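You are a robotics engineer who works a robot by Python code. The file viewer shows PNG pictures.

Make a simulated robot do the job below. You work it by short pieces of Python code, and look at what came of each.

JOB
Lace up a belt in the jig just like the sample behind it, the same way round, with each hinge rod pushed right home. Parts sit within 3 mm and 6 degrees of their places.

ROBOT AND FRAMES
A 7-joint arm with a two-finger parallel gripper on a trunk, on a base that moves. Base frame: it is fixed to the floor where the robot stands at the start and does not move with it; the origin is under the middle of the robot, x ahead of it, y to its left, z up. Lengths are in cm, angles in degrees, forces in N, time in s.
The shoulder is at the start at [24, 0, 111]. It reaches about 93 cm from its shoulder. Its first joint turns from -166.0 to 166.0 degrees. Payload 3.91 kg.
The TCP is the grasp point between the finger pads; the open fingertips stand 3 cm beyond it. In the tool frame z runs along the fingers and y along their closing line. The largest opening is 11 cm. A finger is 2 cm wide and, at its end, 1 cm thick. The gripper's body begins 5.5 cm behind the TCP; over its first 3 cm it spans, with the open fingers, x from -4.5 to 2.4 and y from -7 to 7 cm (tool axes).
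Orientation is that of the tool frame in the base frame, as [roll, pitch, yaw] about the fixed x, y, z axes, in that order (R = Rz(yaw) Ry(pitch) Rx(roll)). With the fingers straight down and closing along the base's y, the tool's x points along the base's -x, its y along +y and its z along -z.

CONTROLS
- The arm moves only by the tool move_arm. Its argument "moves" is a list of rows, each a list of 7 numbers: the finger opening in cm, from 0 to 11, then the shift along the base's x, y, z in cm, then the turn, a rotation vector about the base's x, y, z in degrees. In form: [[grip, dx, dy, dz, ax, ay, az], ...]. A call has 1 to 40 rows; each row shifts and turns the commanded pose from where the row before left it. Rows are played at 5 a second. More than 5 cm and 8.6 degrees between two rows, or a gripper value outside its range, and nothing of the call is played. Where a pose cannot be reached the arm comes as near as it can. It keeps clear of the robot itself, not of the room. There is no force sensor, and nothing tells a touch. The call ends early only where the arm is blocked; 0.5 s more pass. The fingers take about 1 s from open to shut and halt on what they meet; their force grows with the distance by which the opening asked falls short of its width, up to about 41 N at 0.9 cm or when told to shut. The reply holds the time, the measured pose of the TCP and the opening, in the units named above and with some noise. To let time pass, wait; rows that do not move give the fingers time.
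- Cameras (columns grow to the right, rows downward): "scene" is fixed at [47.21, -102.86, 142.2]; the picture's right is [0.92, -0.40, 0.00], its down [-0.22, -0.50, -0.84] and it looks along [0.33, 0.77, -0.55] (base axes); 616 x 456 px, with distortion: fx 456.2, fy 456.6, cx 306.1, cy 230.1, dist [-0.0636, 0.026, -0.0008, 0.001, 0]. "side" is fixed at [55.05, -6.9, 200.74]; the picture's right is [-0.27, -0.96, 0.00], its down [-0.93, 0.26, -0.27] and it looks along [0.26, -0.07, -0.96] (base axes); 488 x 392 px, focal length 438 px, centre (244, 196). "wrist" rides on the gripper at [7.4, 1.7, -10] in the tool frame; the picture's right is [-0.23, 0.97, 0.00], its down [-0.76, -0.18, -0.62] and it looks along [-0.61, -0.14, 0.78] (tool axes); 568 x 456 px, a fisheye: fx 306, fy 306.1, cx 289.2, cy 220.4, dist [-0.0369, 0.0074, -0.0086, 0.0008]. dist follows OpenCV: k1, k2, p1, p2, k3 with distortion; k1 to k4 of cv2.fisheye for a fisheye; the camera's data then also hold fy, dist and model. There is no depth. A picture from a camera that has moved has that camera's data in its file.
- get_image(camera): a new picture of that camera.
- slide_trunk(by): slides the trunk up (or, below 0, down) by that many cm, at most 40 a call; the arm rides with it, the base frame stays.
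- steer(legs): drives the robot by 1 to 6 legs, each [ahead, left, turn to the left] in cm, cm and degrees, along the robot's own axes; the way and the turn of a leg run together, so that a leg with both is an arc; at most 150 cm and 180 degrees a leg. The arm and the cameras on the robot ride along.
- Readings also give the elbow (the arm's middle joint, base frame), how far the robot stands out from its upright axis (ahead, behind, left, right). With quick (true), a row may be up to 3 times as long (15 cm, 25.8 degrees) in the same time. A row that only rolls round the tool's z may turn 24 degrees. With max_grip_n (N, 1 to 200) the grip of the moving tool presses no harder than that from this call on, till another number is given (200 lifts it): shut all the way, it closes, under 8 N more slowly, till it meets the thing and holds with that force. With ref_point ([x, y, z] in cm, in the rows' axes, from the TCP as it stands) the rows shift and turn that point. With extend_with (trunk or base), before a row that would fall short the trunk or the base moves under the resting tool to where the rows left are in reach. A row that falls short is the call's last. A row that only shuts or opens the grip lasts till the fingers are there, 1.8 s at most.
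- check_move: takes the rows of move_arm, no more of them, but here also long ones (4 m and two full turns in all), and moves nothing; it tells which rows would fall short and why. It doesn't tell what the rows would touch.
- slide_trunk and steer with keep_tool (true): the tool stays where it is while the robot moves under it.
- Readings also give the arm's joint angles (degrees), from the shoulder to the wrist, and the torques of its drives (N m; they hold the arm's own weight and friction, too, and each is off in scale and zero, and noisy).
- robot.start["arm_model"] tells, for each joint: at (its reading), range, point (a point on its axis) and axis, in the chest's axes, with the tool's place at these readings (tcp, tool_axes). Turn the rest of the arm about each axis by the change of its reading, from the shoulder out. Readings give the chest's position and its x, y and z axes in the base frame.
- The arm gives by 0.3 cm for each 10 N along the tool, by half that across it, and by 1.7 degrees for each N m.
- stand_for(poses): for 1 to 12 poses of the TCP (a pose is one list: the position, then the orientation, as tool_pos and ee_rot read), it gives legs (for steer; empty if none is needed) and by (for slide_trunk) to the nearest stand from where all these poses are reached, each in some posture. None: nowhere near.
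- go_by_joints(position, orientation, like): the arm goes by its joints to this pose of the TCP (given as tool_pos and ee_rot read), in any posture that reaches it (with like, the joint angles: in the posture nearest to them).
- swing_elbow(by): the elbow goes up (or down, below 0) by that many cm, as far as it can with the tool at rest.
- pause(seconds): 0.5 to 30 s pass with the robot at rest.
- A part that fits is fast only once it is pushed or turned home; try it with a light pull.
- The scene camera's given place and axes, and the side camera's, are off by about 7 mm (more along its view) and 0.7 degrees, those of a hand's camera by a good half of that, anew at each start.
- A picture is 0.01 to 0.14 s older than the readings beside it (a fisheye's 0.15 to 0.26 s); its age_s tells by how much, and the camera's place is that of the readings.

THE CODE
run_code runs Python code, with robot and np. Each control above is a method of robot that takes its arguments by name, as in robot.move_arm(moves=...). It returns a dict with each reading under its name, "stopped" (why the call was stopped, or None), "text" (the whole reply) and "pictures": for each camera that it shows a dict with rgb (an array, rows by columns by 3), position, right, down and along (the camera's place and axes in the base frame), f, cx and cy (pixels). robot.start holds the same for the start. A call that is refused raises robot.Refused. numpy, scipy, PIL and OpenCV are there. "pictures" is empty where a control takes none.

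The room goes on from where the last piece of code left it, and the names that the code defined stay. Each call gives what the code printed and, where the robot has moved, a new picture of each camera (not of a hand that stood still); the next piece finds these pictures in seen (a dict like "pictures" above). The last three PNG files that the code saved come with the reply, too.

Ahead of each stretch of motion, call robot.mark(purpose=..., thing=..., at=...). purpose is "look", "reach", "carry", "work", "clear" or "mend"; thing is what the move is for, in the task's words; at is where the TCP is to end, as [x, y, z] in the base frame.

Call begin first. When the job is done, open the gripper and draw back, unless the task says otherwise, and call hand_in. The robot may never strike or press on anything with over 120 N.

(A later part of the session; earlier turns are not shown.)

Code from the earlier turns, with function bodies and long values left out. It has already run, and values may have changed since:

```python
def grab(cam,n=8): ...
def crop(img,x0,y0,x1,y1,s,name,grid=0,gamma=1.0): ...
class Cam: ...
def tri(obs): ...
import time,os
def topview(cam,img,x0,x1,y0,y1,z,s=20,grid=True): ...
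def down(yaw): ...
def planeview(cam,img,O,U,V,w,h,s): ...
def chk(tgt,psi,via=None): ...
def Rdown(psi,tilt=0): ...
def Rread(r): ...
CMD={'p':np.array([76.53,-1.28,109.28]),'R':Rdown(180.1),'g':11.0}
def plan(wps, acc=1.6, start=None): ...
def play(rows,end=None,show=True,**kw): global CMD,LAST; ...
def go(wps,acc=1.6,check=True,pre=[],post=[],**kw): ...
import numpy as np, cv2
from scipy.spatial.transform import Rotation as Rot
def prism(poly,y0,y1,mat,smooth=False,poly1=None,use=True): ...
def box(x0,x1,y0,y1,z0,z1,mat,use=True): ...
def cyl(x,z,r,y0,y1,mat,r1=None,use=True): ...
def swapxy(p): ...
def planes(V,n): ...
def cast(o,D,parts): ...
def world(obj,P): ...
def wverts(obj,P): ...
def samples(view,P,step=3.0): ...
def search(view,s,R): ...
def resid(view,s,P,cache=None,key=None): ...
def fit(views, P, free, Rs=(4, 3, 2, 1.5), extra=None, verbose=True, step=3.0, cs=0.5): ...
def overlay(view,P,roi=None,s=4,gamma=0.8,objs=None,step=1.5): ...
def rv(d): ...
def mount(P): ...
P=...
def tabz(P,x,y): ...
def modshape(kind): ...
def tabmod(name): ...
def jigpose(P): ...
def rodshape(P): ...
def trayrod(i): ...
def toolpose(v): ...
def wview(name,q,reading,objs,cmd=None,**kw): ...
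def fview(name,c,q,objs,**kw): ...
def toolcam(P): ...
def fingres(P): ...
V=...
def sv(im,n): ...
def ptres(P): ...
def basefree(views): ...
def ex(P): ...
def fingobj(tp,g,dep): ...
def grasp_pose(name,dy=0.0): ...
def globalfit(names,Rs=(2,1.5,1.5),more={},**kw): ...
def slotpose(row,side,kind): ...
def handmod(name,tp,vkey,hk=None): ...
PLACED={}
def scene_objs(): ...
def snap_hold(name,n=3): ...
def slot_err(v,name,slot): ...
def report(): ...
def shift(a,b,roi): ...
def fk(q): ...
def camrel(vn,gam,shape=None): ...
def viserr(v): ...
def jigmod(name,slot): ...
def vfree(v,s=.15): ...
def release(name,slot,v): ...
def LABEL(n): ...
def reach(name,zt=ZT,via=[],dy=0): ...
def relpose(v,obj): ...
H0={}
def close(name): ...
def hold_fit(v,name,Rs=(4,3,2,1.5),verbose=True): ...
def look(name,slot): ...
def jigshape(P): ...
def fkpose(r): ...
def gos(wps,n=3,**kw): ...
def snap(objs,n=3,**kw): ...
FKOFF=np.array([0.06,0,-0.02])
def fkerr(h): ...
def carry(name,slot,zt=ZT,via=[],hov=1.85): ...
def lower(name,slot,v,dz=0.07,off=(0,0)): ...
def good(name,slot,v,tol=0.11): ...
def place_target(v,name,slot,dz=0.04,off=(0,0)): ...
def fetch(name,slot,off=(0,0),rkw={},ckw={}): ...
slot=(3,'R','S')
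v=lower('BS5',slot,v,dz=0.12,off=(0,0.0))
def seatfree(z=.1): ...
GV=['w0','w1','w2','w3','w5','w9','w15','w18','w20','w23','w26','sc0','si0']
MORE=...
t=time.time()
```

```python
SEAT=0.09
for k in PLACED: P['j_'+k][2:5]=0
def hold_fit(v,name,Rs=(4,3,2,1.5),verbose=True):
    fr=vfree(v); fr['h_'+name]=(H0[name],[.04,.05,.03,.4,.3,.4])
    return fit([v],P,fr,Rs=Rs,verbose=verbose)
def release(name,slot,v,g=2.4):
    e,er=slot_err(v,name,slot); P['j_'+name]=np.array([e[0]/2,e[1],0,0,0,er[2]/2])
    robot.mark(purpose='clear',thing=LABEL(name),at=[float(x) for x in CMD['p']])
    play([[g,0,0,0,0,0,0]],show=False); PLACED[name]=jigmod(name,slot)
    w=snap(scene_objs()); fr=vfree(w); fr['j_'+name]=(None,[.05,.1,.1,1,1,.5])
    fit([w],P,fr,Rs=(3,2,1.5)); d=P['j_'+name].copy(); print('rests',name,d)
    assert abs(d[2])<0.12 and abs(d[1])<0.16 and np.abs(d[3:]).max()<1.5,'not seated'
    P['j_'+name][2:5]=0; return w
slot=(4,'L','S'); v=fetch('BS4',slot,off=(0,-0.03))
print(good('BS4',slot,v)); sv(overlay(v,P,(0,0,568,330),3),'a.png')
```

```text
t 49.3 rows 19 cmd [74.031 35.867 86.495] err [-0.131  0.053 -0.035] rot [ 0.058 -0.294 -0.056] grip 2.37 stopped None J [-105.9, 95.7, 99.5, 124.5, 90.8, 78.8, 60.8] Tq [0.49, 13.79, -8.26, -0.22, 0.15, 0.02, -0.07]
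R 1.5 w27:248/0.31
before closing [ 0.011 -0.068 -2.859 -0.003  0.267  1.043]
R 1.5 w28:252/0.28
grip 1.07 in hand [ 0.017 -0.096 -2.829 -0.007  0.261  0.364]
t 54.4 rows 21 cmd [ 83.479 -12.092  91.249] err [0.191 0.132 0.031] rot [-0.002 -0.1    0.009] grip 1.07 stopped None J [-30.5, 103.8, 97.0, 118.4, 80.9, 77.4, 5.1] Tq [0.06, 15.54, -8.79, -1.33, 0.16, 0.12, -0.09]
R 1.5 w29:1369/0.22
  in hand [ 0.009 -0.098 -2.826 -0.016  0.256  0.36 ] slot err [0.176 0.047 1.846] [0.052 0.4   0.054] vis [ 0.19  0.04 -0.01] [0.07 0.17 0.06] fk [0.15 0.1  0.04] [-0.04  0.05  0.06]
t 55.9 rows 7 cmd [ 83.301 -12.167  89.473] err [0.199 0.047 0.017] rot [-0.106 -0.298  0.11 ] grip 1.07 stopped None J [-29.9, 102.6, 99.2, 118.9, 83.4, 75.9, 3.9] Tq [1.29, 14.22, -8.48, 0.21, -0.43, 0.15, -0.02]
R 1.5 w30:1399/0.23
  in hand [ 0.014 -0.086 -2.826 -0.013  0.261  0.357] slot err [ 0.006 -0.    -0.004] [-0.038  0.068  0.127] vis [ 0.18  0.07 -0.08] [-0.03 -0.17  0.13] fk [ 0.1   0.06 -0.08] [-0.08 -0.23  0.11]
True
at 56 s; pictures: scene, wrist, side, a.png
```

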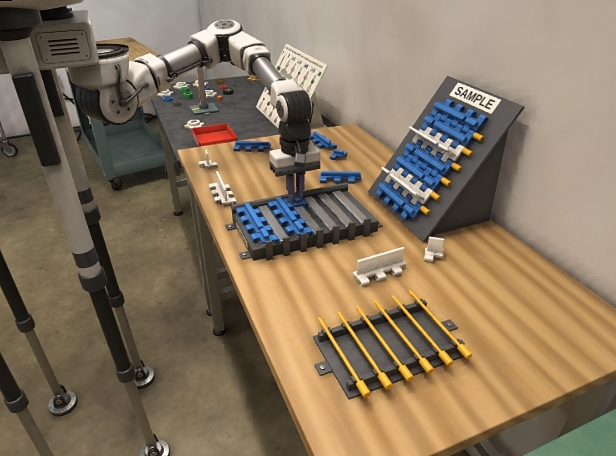

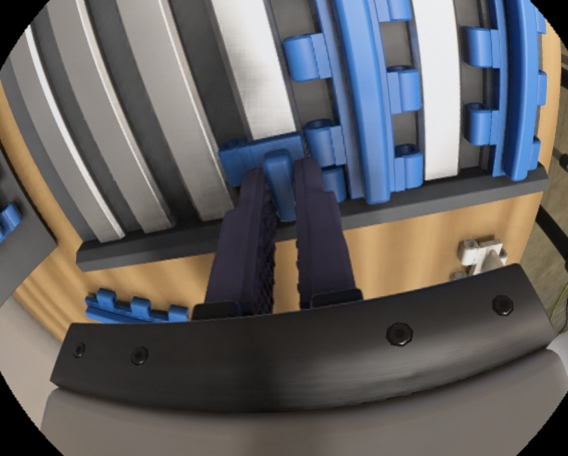

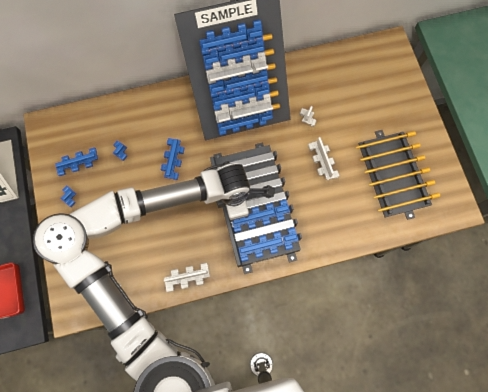

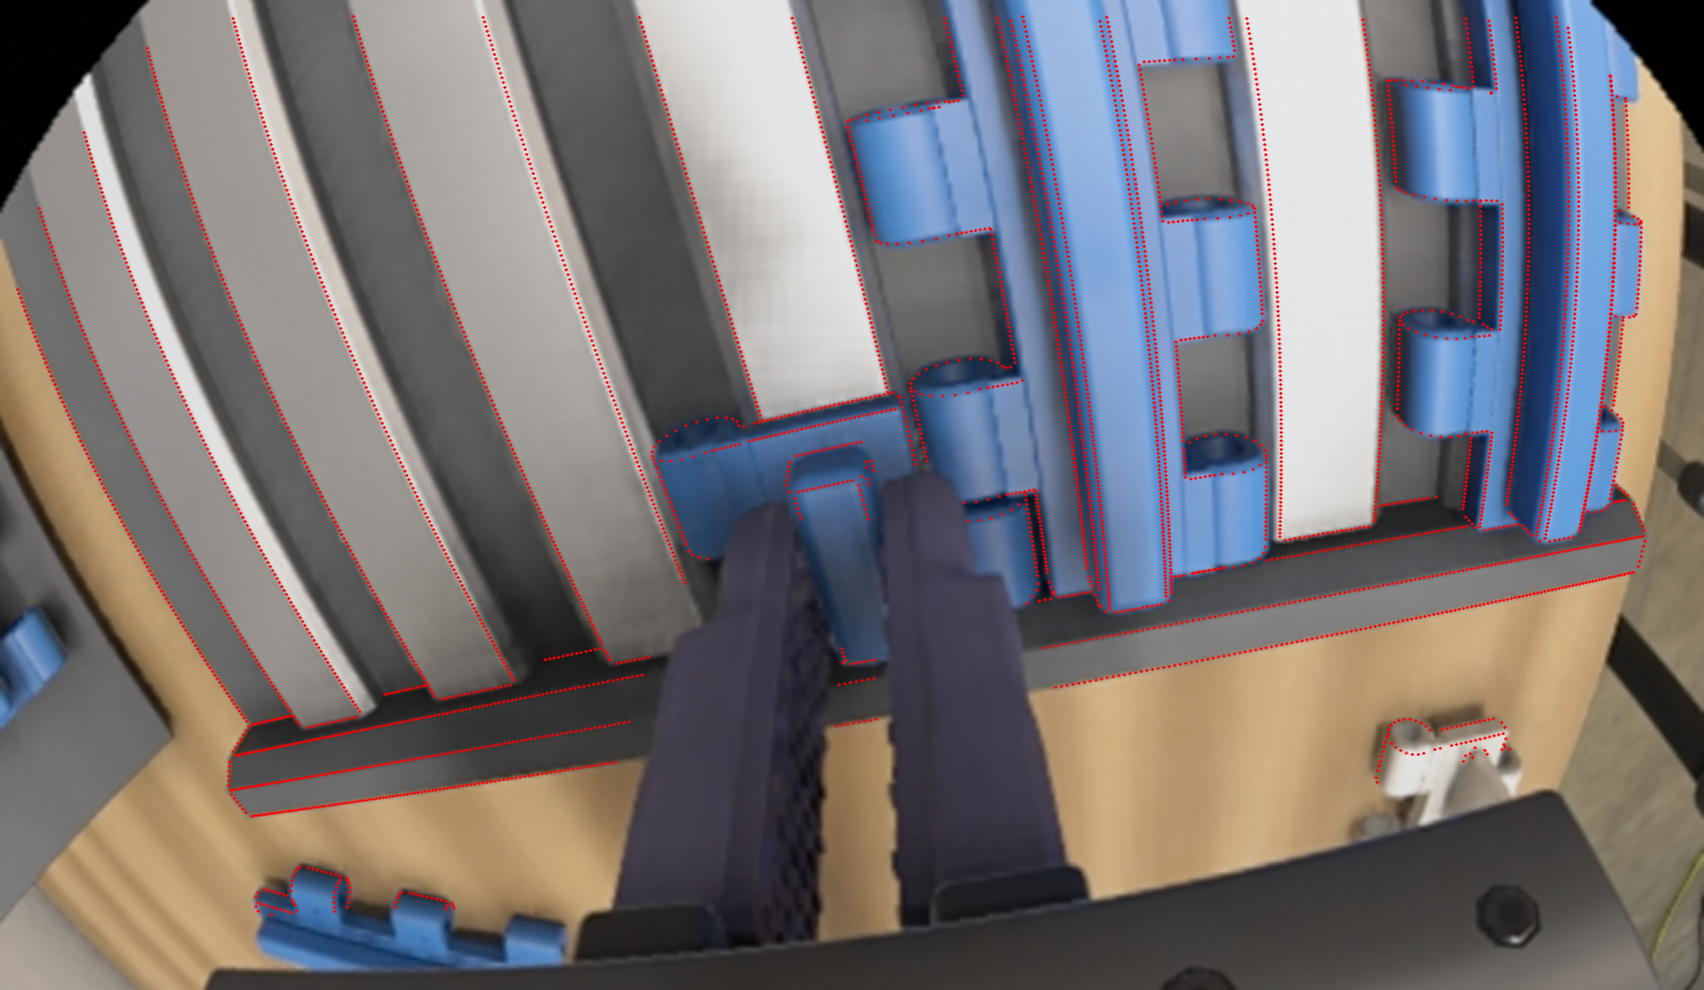

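```python
w=release('BS4',slot,v)
slot=(4,'R','L'); v=fetch('BL4',slot,off=(0,-0.02))
print(good('BL4',slot,v)); sv(overlay(v,P,(0,0,568,330),3),'a.png')
```

```text
R 1.5 w31:1400/0.22
rests BS4 [0.006 0.004 0.    0.032 0.059 0.077]
t 60.4 rows 16 cmd [86.416 32.754 86.49 ] err [-0.146  0.026 -0.01 ] rot [-0.045 -0.089 -0.008] grip 2.39 stopped None J [-83.5, 100.5, 104.0, 108.8, 84.2, 73.4, 3.5] Tq [0.29, 16.24, -8.72, -0.64, 0.16, 0.1, -0.13]
R 1.5 w32:208/0.22
before closing [ 0.063 -0.104 -2.922  0.076 -0.056  0.135]
R 1.5 w33:209/0.29
grip 1.08 in hand [ 0.015 -0.023 -2.913  0.076 -0.058  0.106]
t 65.7 rows 22 cmd [ 83.376 -20.165  91.333] err [0.314 0.085 0.047] rot [ 0.002  0.1   -0.048] grip 1.08 stopped None J [-17.0, 103.4, 98.4, 109.6, 79.8, 77.8, 0.5] Tq [0.18, 16.36, -9.62, -1.48, 0.09, 0.09, -0.09]
R 1.5 w34:1462/0.28
  in hand [ 0.01  -0.024 -2.91   0.078 -0.092  0.088] slot err [ 0.155 -0.041  1.87 ] [ 0.089 -0.003 -0.078] vis [ 0.17 -0.04  0.02] [ 0.01  0.11 -0.06] fk [ 0.03 -0.12  0.09] [ 0.02  0.15 -0.05]
t 67.2 rows 7 cmd [ 83.22  -20.143  89.533] err [ 0.12  -0.047 -0.063] rot [-0.1    0.001  0.052] grip 1.08 stopped None J [-16.8, 102.2, 100.3, 110.2, 81.9, 76.3, -0.5] Tq [1.13, 16.19, -8.65, 0.34, -0.35, 0.16, -0.1]
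R 1.5 w35:1449/0.29
  in hand [ 0.011 -0.017 -2.911  0.037 -0.082  0.089] slot err [-0.038  0.046  0.015] [-0.002 -0.191  0.079] vis [ 0.12  0.02 -0.04] [-0.04 -0.08  0.1 ] fk [ 0.   -0.03  0.  ] [ 0.01 -0.05  0.12]
True
at 67 s; pictures: scene, wrist, side, a.png
```

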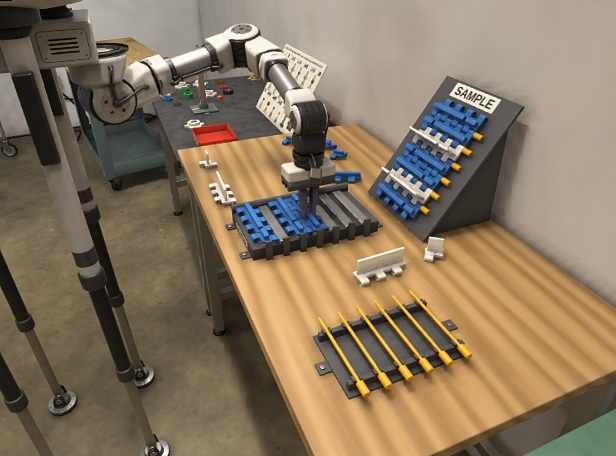

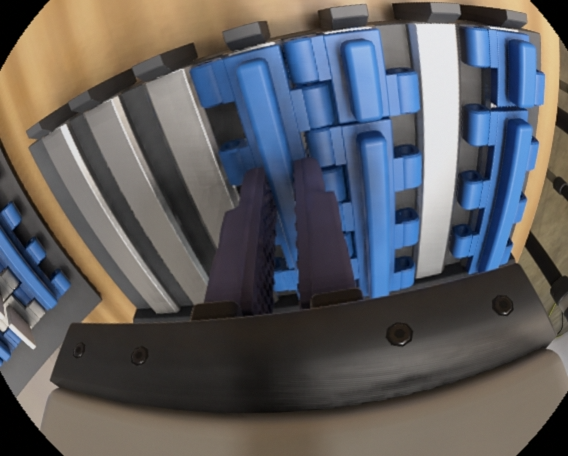

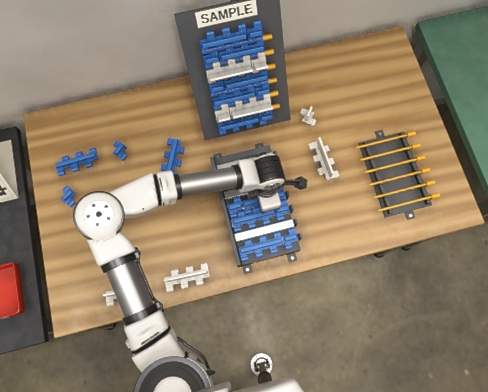

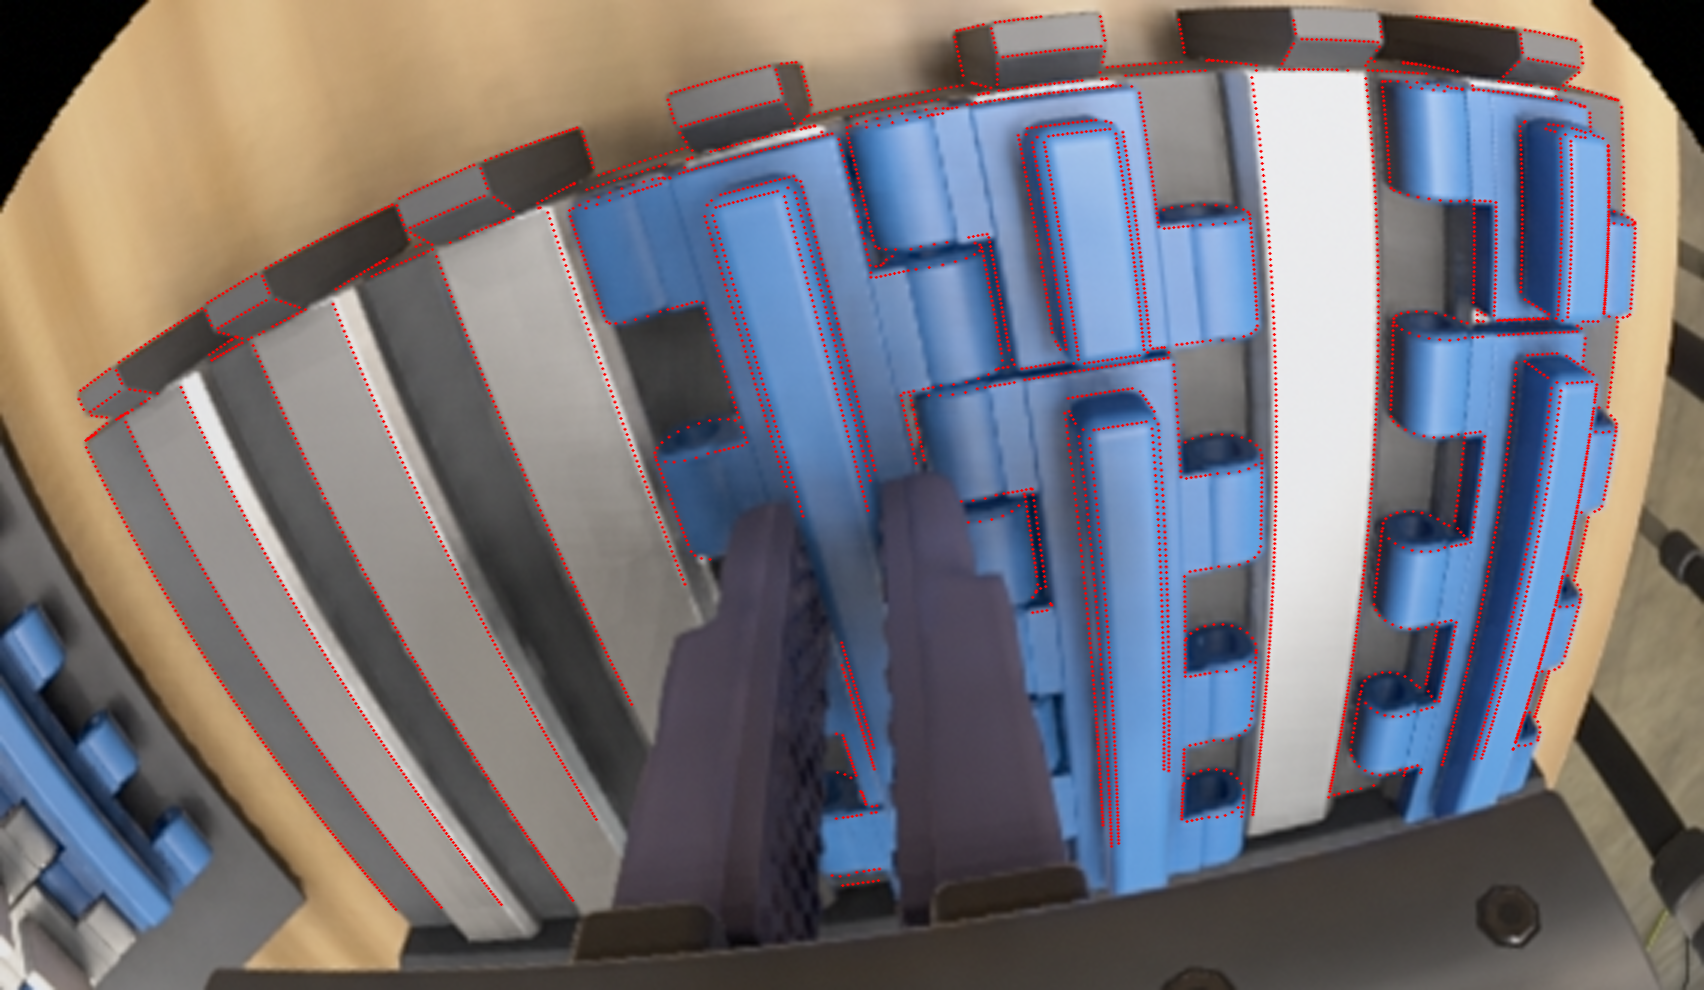

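```python
w=release('BL4',slot,v)
slot=(6,'L','S'); v=fetch('BS3',slot)
print(good('BS3',slot,v)); sv(overlay(v,P,(0,0,568,330),2),'a.png')
```

```text
R 1.5 w36:1444/0.29
rests BL4 [-0.026  0.06  -0.007 -0.034 -0.101  0.012]
t 72.1 rows 18 cmd [99.691 31.863 86.484] err [-0.221  0.137 -0.014] rot [-0.174  0.244  0.101] grip 2.41 stopped None J [-63.4, 96.5, 103.9, 81.8, 81.3, 77.5, 38.0] Tq [-0.31, 19.47, -8.61, -0.45, -0.06, 0.14, -0.06]
R 1.5 w37:232/0.34
before closing [ 0.153 -0.286 -2.786 -0.089 -0.259 -0.936]
R 1.5 w38:236/0.26
grip 1.06 in hand [ 0.015 -0.309 -2.781 -0.092 -0.259 -0.053]
t 77.0 rows 20 cmd [ 91.482 -11.984  91.198] err [0.148 0.074 0.122] rot [-0.2    0.002  0.092] grip 1.06 stopped None J [-27.4, 102.5, 98.9, 103.8, 79.8, 78.4, 16.4] Tq [0.23, 16.93, -9.34, -1.59, 0.1, 0.12, -0.1]
R 1.5 w39:926/0.24
  in hand [ 0.01  -0.314 -2.778 -0.099 -0.262 -0.065] slot err [0.09  0.152 1.851] [-0.148 -0.228  0.036] vis [ 0.1   0.16 -0.  ] [-0.05  0.06  0.05] fk [-0.    0.01  0.13] [-0.15 -0.07 -0.01]
t 78.5 rows 7 cmd [ 91.389 -12.135  89.417] err [ 0.041  0.005 -0.007] rot [-0.3    0.003  0.092] grip 1.06 stopped None J [-26.7, 101.1, 100.6, 103.8, 81.5, 77.0, 15.7] Tq [0.13, 16.79, -9.57, -0.76, -0.01, 0.12, -0.09]
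R 1.5 w40:911/0.24
  in hand [ 0.011 -0.301 -2.779 -0.095 -0.257 -0.066] slot err [-0.024 -0.176 -0.005] [-0.239 -0.31   0.004] vis [ 0.07 -0.03 -0.08] [-0.15 -0.03  0.02] fk [-0.05 -0.13  0.01] [-0.22 -0.03 -0.02]
False
at 79 s; pictures: scene, wrist, side, a.png
```

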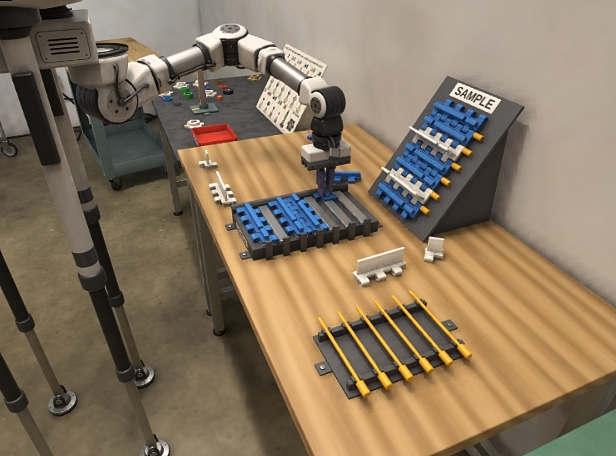

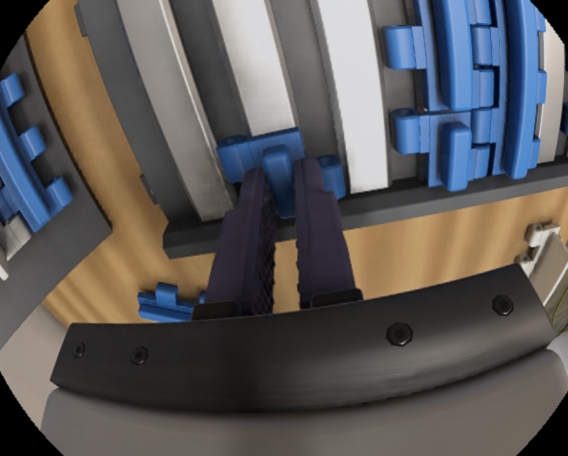

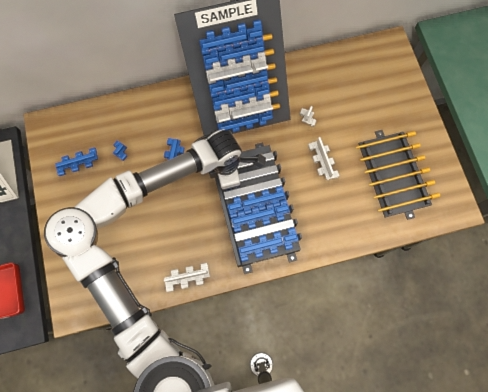

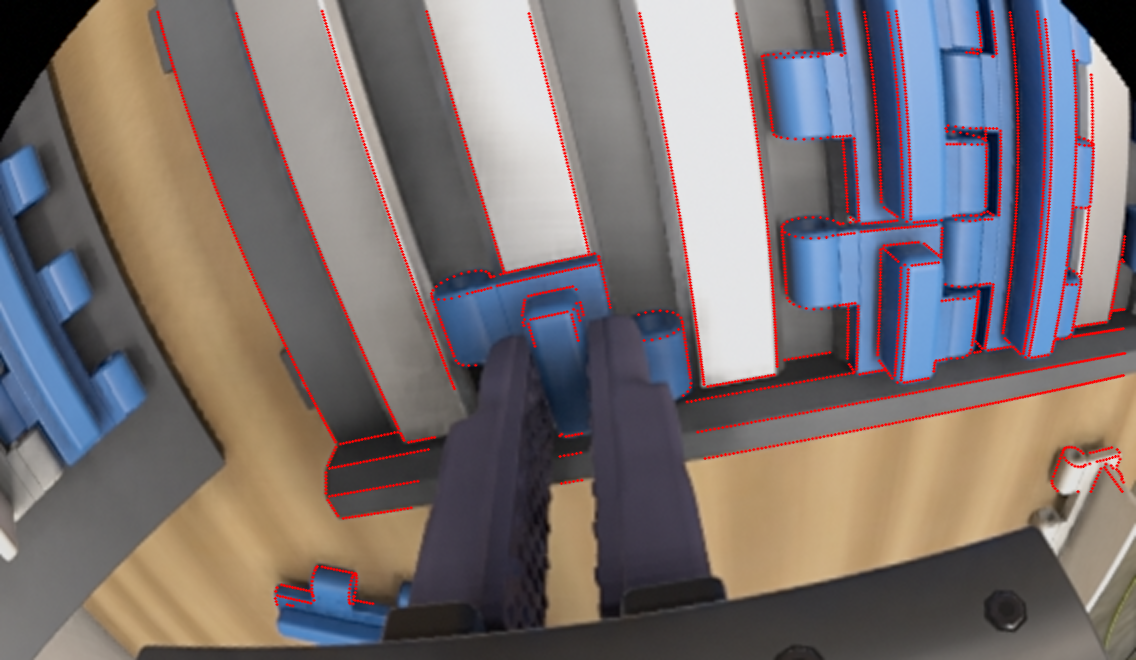

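```python
def lower(name,slot,v,dz=0.08,off=(0,0)):
    tp_,tR=place_target(v,name,slot,dz=SEAT+dz,off=off); d=CMD['p'][2]-tp_[2]
    if d>1:
        e=viserr(v)[0]; tp_=tp_+np.array([e[0]-(0.02+0.6*e[0]),e[1]-(0.03+0.1*e[1]),0])
        gos([dict(p=tp_+[0,0,d-0.35],R=tR,r=0.2,v=0.7),dict(p=tp_,v=0.6)],acc=0.8)
    else: gos([dict(p=tp_,R=tR)],check=False)
    return look(name,slot)
v=lower('BS3',slot,v,dz=0.05,off=(0,0.04)); print(good('BS3',slot,v))
```

```text
t 79.4 rows 4 cmd [ 91.416 -11.918  89.473] err [0.084 0.008 0.127] rot [-0.2    0.002  0.092] grip 1.06 stopped None J [-27.1, 101.2, 100.5, 104.0, 81.4, 77.1, 15.9] Tq [0.48, 17.1, -9.31, -0.89, -0.04, 0.13, -0.12]
R 1.5 w41:953/0.26
  in hand [ 0.012 -0.302 -2.779 -0.099 -0.26  -0.061] slot err [-0.018  0.084  0.086] [-0.176 -0.276  0.027] vis [ 0.05  0.02 -0.04] [-0.08  0.01  0.03] fk [-0.07 -0.07  0.05] [-0.17  0.   -0.01]
True
at 79 s; pictures: scene, wrist, side
```

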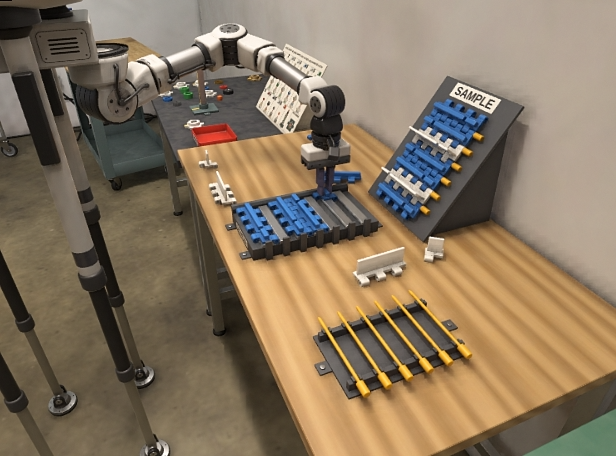

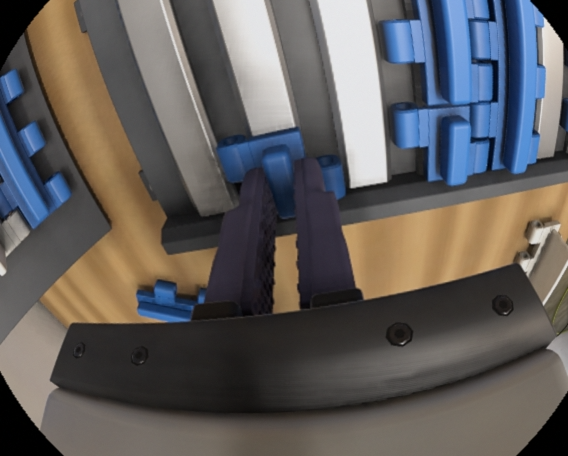

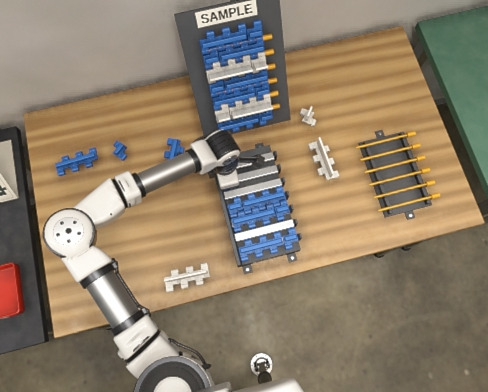

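```python
w=release('BS3',slot,v)
slot=(6,'R','L'); v=fetch('BL3',slot,off=(0,0.03))
print(good('BL3',slot,v)); sv(overlay(v,P,(0,0,568,330),2),'a.png')
```

```text
R 1.5 w42:924/0.27
rests BS3 [ 0.028  0.08   0.001 -0.007  0.041  0.024]
t 83.5 rows 14 cmd [102.847   1.316  86.484] err [-0.097  0.044  0.226] rot [-0.048  0.133 -0.239] grip 2.36 stopped None J [-33.8, 99.9, 106.9, 85.7, 78.3, 74.2, -23.2] Tq [-0.13, 20.01, -9.07, -1.12, 0.12, 0.08, -0.1]
R 1.5 w43:410/0.19
before closing [ 0.121 -0.079 -3.014 -0.113 -0.049  0.404]
R 1.5 w44:399/0.28
grip 1.08 in hand [ 0.02  -0.064 -3.009 -0.115 -0.053  0.03 ]
t 88.0 rows 18 cmd [ 91.37  -20.228  91.426] err [0.08  0.038 0.054] rot [-0.196  0.303 -0.025] grip 1.08 stopped None J [-14.9, 101.4, 99.3, 95.3, 79.0, 79.7, 12.5] Tq [0.1, 18.84, -9.65, -1.08, 0.02, 0.1, -0.06]
R 1.5 w45:1084/0.26
  in hand [ 0.015 -0.067 -3.005 -0.166 -0.088 -0.026] slot err [-0.101 -0.059  1.81 ] [-0.312  0.162 -0.098] vis [-0.08 -0.05 -0.04] [-0.15  0.28 -0.04] fk [-0.21 -0.14  0.03] [-0.23  0.3  -0.09]
t 89.5 rows 7 cmd [ 91.42  -20.216  89.696] err [-0.01   0.086 -0.056] rot [-0.196  0.303 -0.025] grip 1.08 stopped None J [-14.6, 100.1, 100.8, 95.0, 80.4, 78.5, 12.4] Tq [-0.18, 18.48, -9.58, -1.28, 0.19, 0.05, -0.13]
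R 1.5 w46:961/0.26
  in hand [ 0.011 -0.064 -3.005 -0.171 -0.079 -0.007] slot err [ 0.027 -0.036  0.038] [-0.273  0.124 -0.026] vis [-0.   -0.04 -0.09] [-0.1   0.23  0.01] fk [-0.08 -0.07 -0.04] [-0.08  0.28  0.02]
True
at 90 s; pictures: scene, wrist, side, a.png
```

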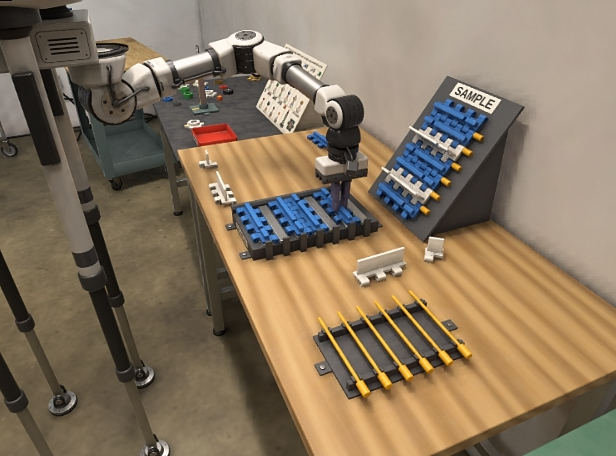

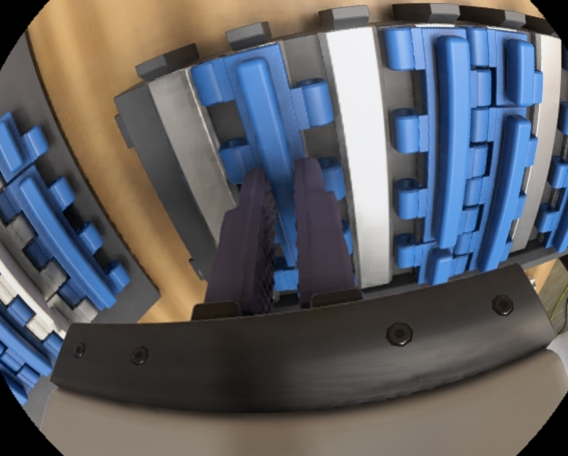

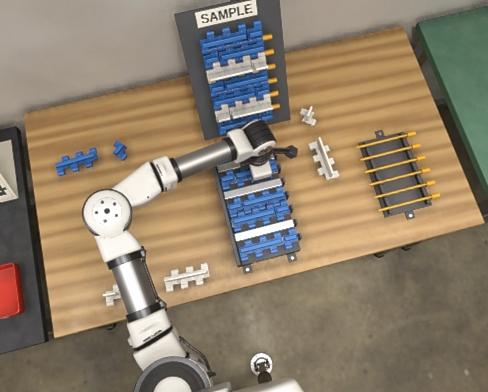

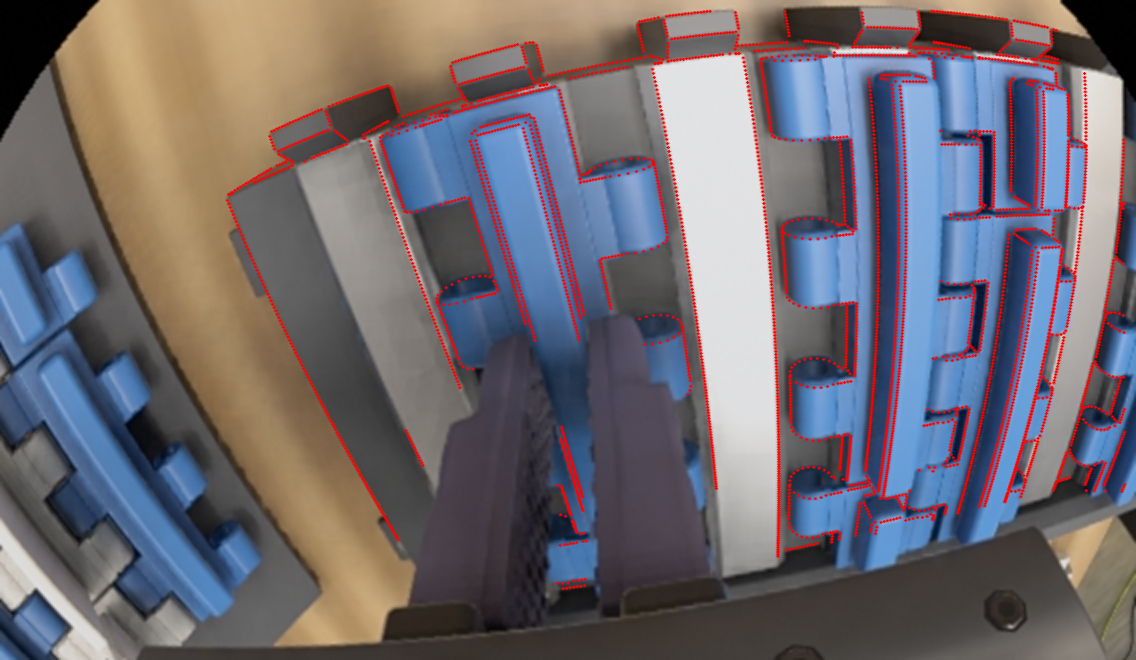

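```python
w=release('BL3',slot,v)
slot=(7,'L','L'); v=fetch('BL5',slot,off=(0,0.03))
print(good('BL5',slot,v)); sv(overlay(v,P,(0,0,568,330),2),'a.png')
```

```text
R 1.5 w47:974/0.27
rests BL3 [ 0.019 -0.049 -0.013 -0.049 -0.21  -0.027]
t 94.3 rows 17 cmd [109.294  27.907  86.48 ] err [0.016 0.073 0.02 ] rot [ 0.104 -0.096 -0.466] grip 2.38 stopped None J [-45.1, 92.4, 101.9, 56.8, 81.5, 81.4, 77.2] Tq [1.26, 22.29, -7.2, -1.32, 0.18, 0.08, -0.06]
R 1.5 w48:170/0.25
before closing [ 0.028 -0.129 -2.958 -0.129  0.049  0.338]
R 1.5 w49:172/0.26
grip 1.09 in hand [ 0.015 -0.13  -2.933 -0.13   0.048  0.175]
t 99.2 rows 20 cmd [ 95.428 -16.215  91.348] err [-0.238 -0.095  0.122] rot [0.202 0.097 0.021] grip 1.09 stopped None J [-18.6, 100.8, 99.5, 91.7, 79.3, 80.6, 19.8] Tq [0.82, 19.02, -9.53, -1.31, 0.1, 0.12, -0.08]
R 1.5 w50:762/0.24
  in hand [ 0.025 -0.13  -2.926 -0.169  0.016  0.254] slot err [-0.251 -0.038  1.803] [0.107 0.094 0.027] vis [-0.26 -0.05 -0.05] [ 0.27  0.1  -0.05] fk [-0.36 -0.16  0.03] [ 0.22  0.12 -0.07]
t 100.7 rows 7 cmd [ 95.555 -16.226  89.625] err [-0.055 -0.014  0.085] rot [0.202 0.097 0.021] grip 1.09 stopped None J [-18.2, 99.5, 100.8, 91.0, 80.5, 79.5, 20.1] Tq [0.11, 18.53, -9.62, -1.05, 0.09, 0.09, -0.1]
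R 1.5 w51:835/0.36
  in hand [ 0.017 -0.123 -2.917 -0.259  0.021  0.078] slot err [ 0.038 -0.038  0.182] [-0.086  0.127 -0.155] vis [-0.08 -0.04  0.04] [ 0.17  0.13 -0.06] fk [-0.17 -0.12  0.07] [ 0.29  0.13 -0.08]
True
at 101 s; pictures: scene, wrist, side, a.png
```

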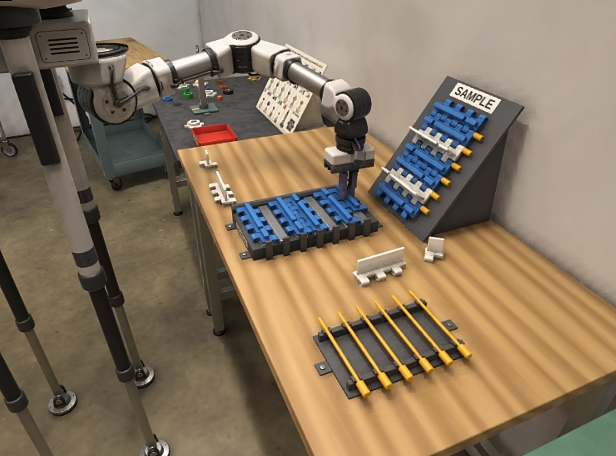

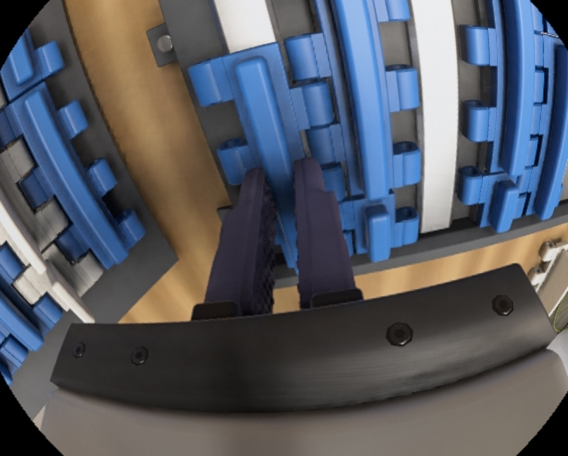

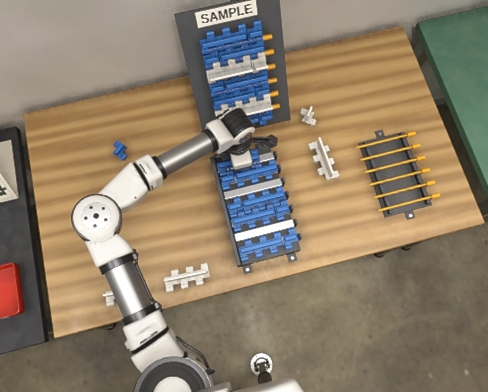

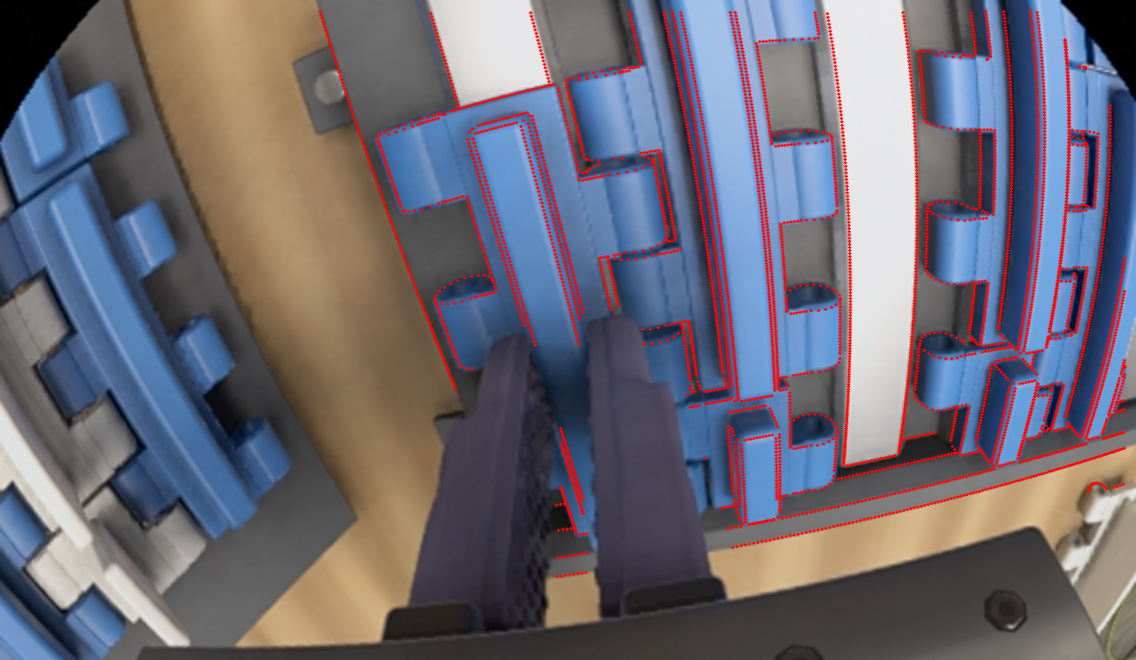

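```python
w=release('BL5',slot,v)
slot=(7,'R','S'); v=fetch('BS2',slot,off=(0,-0.02))
print(good('BS2',slot,v)); sv(overlay(v,P,(0,0,568,330),2),'a.png')
```

```text
R 1.5 w52:840/0.32
rests BL5 [ 0.001 -0.037 -0.013 -0.385 -0.421 -0.005]
t 104.5 rows 13 cmd [109.365  15.303  86.481] err [-0.245 -0.143  0.179] rot [ 0.023  0.282 -0.087] grip 2.36 stopped None J [-38.5, 95.1, 104.5, 66.9, 79.4, 78.9, 23.2] Tq [0.29, 22.48, -8.26, -0.98, 0.15, -0.01, -0.18]
R 1.5 w53:65/0.25
before closing [ 0.263  0.003 -3.    -0.123 -0.119 -0.181]
R 1.5 w54:74/0.39
grip 1.06 in hand [ 0.023  0.048 -2.996 -0.124 -0.118  0.255]
t 109.2 rows 19 cmd [ 95.314 -24.392  91.411] err [ 0.086 -0.148  0.059] rot [-0.098  0.102  0.001] grip 1.06 stopped None J [-6.4, 99.3, 99.8, 80.9, 79.1, 81.8, 18.1] Tq [0.39, 20.27, -9.2, -1.31, 0.13, 0.1, -0.08]
R 1.5 w55:759/0.26
  in hand [ 0.03   0.038 -2.993 -0.137 -0.143  0.263] slot err [-0.    -0.102  1.821] [-0.217 -0.106 -0.017] vis [-0.   -0.09 -0.03] [-0.08  0.06 -0.03] fk [-0.04 -0.17  0.01] [-0.15  0.03  0.07]
t 110.7 rows 7 cmd [ 95.294 -24.421  89.67 ] err [-0.044 -0.119  0.08 ] rot [0.    0.    0.101] grip 1.06 stopped None J [-6.2, 98.2, 100.9, 81.1, 80.2, 80.6, 17.7] Tq [2.35, 19.53, -8.57, -0.12, -0.28, -0.27, -0.05]
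R 1.5 w56:664/0.23
  in hand [ 0.033  0.042 -2.994 -0.128 -0.128  0.263] slot err [-0.088 -0.102  0.199] [-0.073 -0.168  0.048] vis [-0.08 -0.07  0.09] [ 0.05 -0.02  0.04] fk [-0.11 -0.12  0.16] [-0.01 -0.11  0.08]
True
at 111 s; pictures: scene, wrist, side, a.png
```

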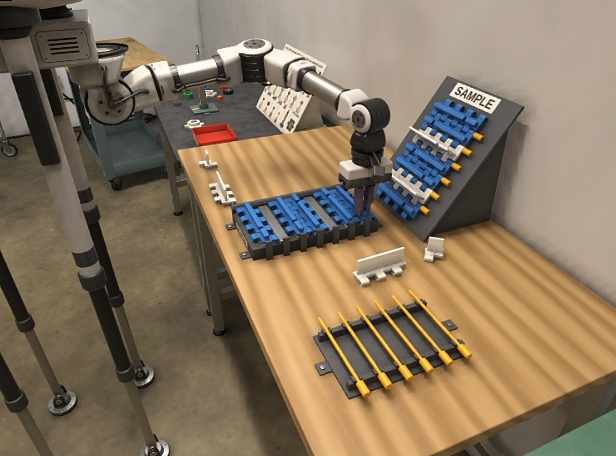

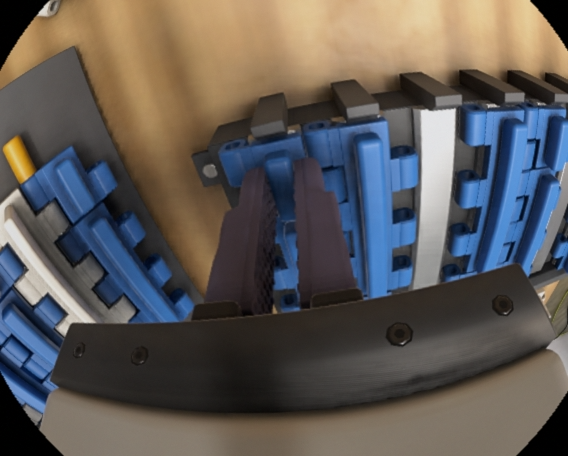

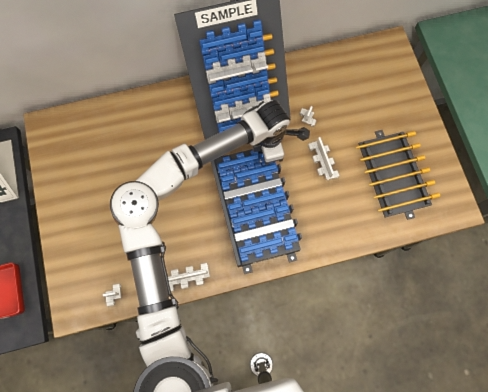

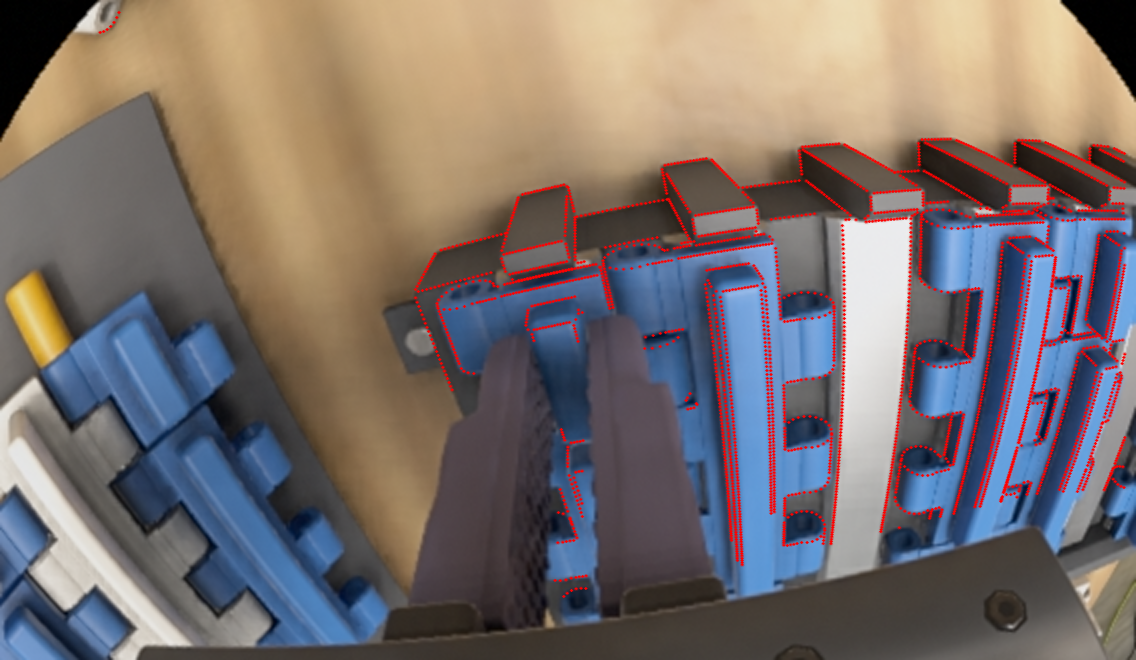

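```python
v=lower('BS2',slot,v,dz=0.10,off=(0,-0.02))
w=release('BS2',slot,v)
print({k:P['j_'+k][[0,1,5]].round(2).tolist() for k in PLACED})
q=list(LAST['joint angles'])
for a in (147,140,2):
    q[3]=a; _,_,_,pts=fk(q); print(a,np.linalg.norm(pts[5]-pts[1]))
cx,cy=35.8-14.0,8.1
for bx,by in [(15,-33)]:
    for k,p,psi in [('WS1',(69.8,24.9,88),-96),('WL1',(69.1,5,88),-93),('WS2',(105,-40.1,88),-38),('WL2',(91,-40.5,88),2),('r2',(75.6,-20,91),-91),('rod1',(72.4,-68,87),-91),('rod6',(91.4,-68,87),-91),('ins1',(73.3,-33,88),-91),('ins6',(93.3,-33,88),-91)]:
        r=robot.stand_for(poses=[[p[0]-bx+cx,p[1]-by+cy,p[2],180,0,psi]]); print(k,round(np.hypot(p[0]-bx-24,p[1]-by),1),r['legs'],r['by'])
```

```text
t 111.6 rows 4 cmd [ 95.383 -24.34   89.571] err [-0.073 -0.07  -0.061] rot [-0.098  0.102  0.001] grip 1.06 stopped None J [-6.3, 97.9, 101.0, 80.9, 80.2, 80.5, 18.0] Tq [0.18, 20.24, -8.86, -1.4, 0.19, 0.11, -0.1]
R 1.5 w57:673/0.24
  in hand [ 0.023  0.041 -2.994 -0.125 -0.127  0.264] slot err [-0.005 -0.08  -0.031] [-0.181 -0.048 -0.051] vis [-0.07 -0.12 -0.04] [-0.06  0.1  -0.06] fk [-0.12 -0.12 -0.05] [-0.05  0.13  0.08]
R 1.5 w58:664/0.22
rests BS2 [ 0.009 -0.123  0.001 -0.011 -0.049 -0.014]
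{'BL1': [-0.04, 0.08, 0.18], 'BS1': [-0.01, 0.05, 0.05], 'BL2': [0.0, -0.07, -0.02], 'BS5': [0.02, 0.0, 0.0], 'BS4': [0.01, 0.0, 0.08], 'BL4': [-0.03, 0.06, 0.01], 'BS3': [0.03, 0.08, 0.02], 'BL3': [0.02, -0.05, -0.03], 'BL5': [0.0, -0.04, -0.0], 'BS2': [0.01, -0.12, -0.01]}
147 27.214059882976294
140 31.255335039487314
2 72.11031345044918
WS1 65.6 [[7.5, 7.5, 0.0]] 0.0
WL1 48.5 [] 0.0
WS2 66.4 [[15.0, 0.0, 0.0]] 0.0
WL2 52.5 [] 0.0
r2 38.8 [] 0.0
rod1 48.4 [] 0.0
rod6 63.0 [[7.5, 0.0, 0.0]] 0.0
ins1 34.3 [] 0.0
ins6 54.3 [] 0.0
at 112 s; pictures: scene, wrist, side
```

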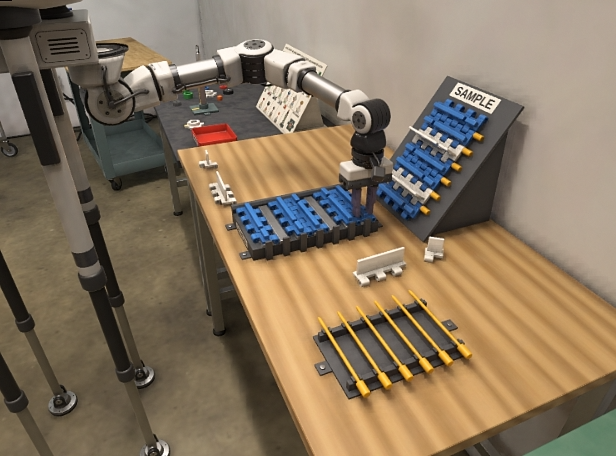

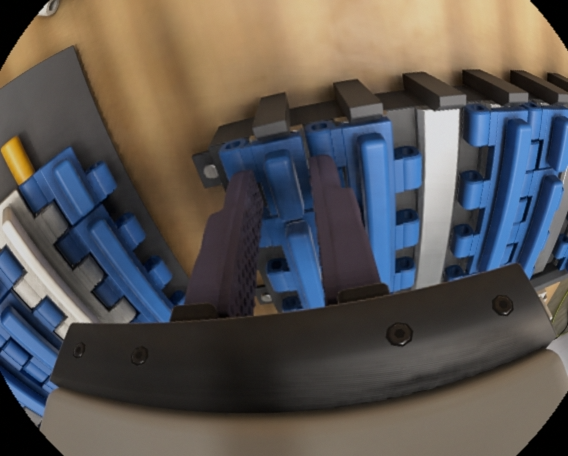

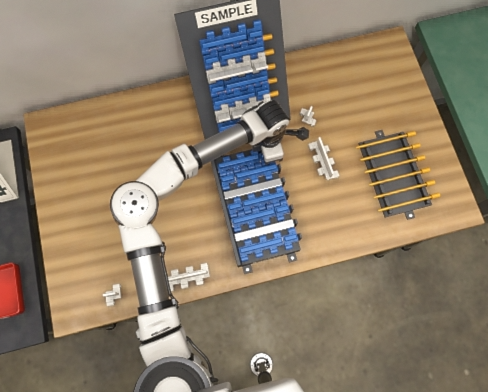

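```python
cs,cd=V['sc0']['cam'](P),V['si0']['cam'](P)
print('sample flight tip',tri([(cs,np.array([415.8,194.2])),(cd,np.array([272.4,108.6]))]))
print('sample heads',tri([(cs,np.array([428,212.5])),(cd,np.array([280,106]))]),tri([(cs,np.array([438.5,198])),(cd,np.array([278.3,93]))]),tri([(cs,np.array([449,184])),(cd,np.array([277,80]))]))
gp,gR=grasp_pose('WS2'); print(gp,[ (gp+gR.apply([x,y,-5.5])).round(1).tolist() for x in(-4.5,2.4) for y in (-7,7)])
gp,gR=grasp_pose('WL2'); p=CMD['p']
robot.mark(purpose='reach',thing=LABEL('WL2'),at=[float(x) for x in gp])
r=go([dict(p=[p[0],p[1],95],r=3),dict(p=[gp[0],gp[1],95],R=gR)])
r=robot.steer(legs=[[-6.8,-41.1,0]],keep_tool=True); LAST=r; print(r['text'])
print(fkpose(r)[0]-FKOFF-CMD['p'],np.degrees((Rot.from_matrix(fkpose(r)[1])*CMD['R'].inv()).as_rotvec()))
```

```text
sample flight tip (array([106.233, -29.113,  92.492]), [array([-0.7,  0.3]), array([ 0.1, -0.6])])
sample heads (array([108.111, -32.136,  88.86 ]), [array([-0.6,  0.2]), array([ 0.1, -0.5])]) (array([110.487, -32.089,  92.129]), [array([-0.5,  0.2]), array([ 0.1, -0.4])]) (array([112.743, -32.151,  95.282]), [array([-0.5,  0.2]), array([ 0.1, -0.4])])
[104.872 -40.     87.866] [[105.6, -31.7, 93.4], [97.0, -42.8, 93.4], [111.1, -36.0, 93.4], [102.5, -47.0, 93.4]]
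t 115.9 rows 16 cmd [ 90.942 -40.266  95.   ] err [-0.002 -0.114  0.03 ] rot [-0.103  0.096  0.127] grip 2.35 stopped None J [19.2, 102.5, 105.0, 57.6, 71.3, 84.5, -76.2] Tq [0.05, 23.18, -6.83, -2.1, 0.1, 0.12, -0.08]
clock: 124.7
tool_pos: [91.45, -38.68, 95.16]
ee_rot: [180.0, 0.1, 2.4]
gripper_width: 2.35
joint angles: [-39.7, 109.1, 100.6, 97.6, 71.9, 77.6, -55.8]
joint torques: [0.71, 18.39, -9.0, -2.2, 0.21, 0.13, -0.11]
elbow: [67.42, -11.92, 122.44]
trunk travel left (down, up): [-62.6, 5.7]
robot x, y, heading: [15.23, -31.8, 0.8]
stands out: [86.1, 34.0, 34.0, 34.0]
chest position: [29.35, -31.9, 111.09]
chest axes: [[0.9999, 0.0116, 0.0], [-0.0116, 0.9999, 0.0003], [0.0, -0.0003, 1.0]]
[0.388 1.566 0.072] [-0.02   0.132  0.383]
at 125 s; pictures: scene, wrist, side
```

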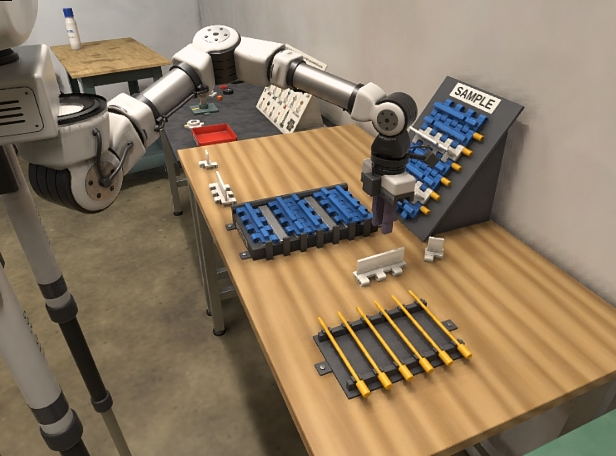

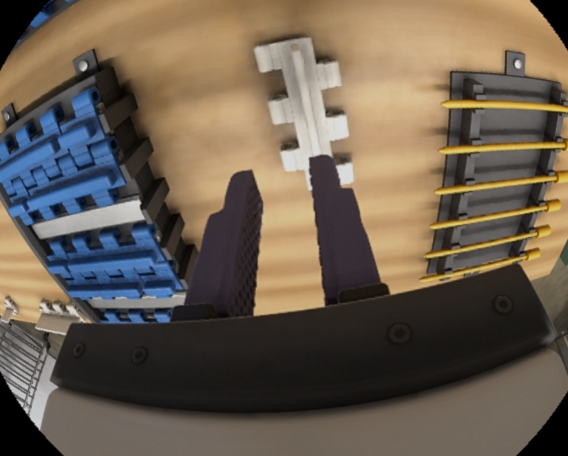

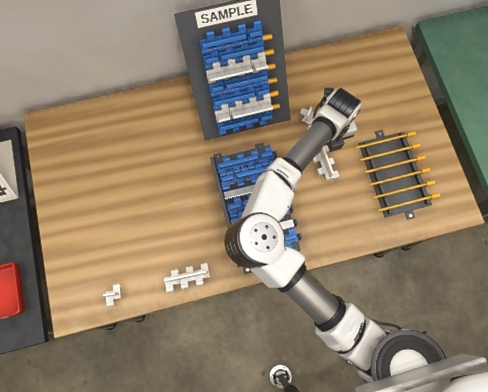

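```python
p,R=fkpose(LAST); CMD={'p':p-FKOFF,'R':Rot.from_matrix(R),'g':2.4}
v=snap(scene_objs(),6); vB=v
fr=vfree(v,.3); fr['t_WL2']=(None,[.2,.2,1])
fit([v],P,fr,Rs=(5,3,2,1.5)); print(viserr(v),P['t_WL2'])
sv(overlay(v,P,(0,0,568,330),3),'a.png'); crop(v['img'],410,40,568,290,6,'b.png',20,0.9)
a=crop(V['w58']['img'],0,130,70,230,8,None,10,0.8); b=crop(v['img'],430,85,500,185,8,None,10,1.0); sv(np.hstack([a,b]),'c.png')
```

```text
R 1.5 w59:1132/0.34
(array([0.1 , 0.1 , 0.02]), array([-0.16, -0.01,  0.11])) [ 90.905 -40.29   91.633]
at 125 s; pictures: a.png, b.png, c.png
```

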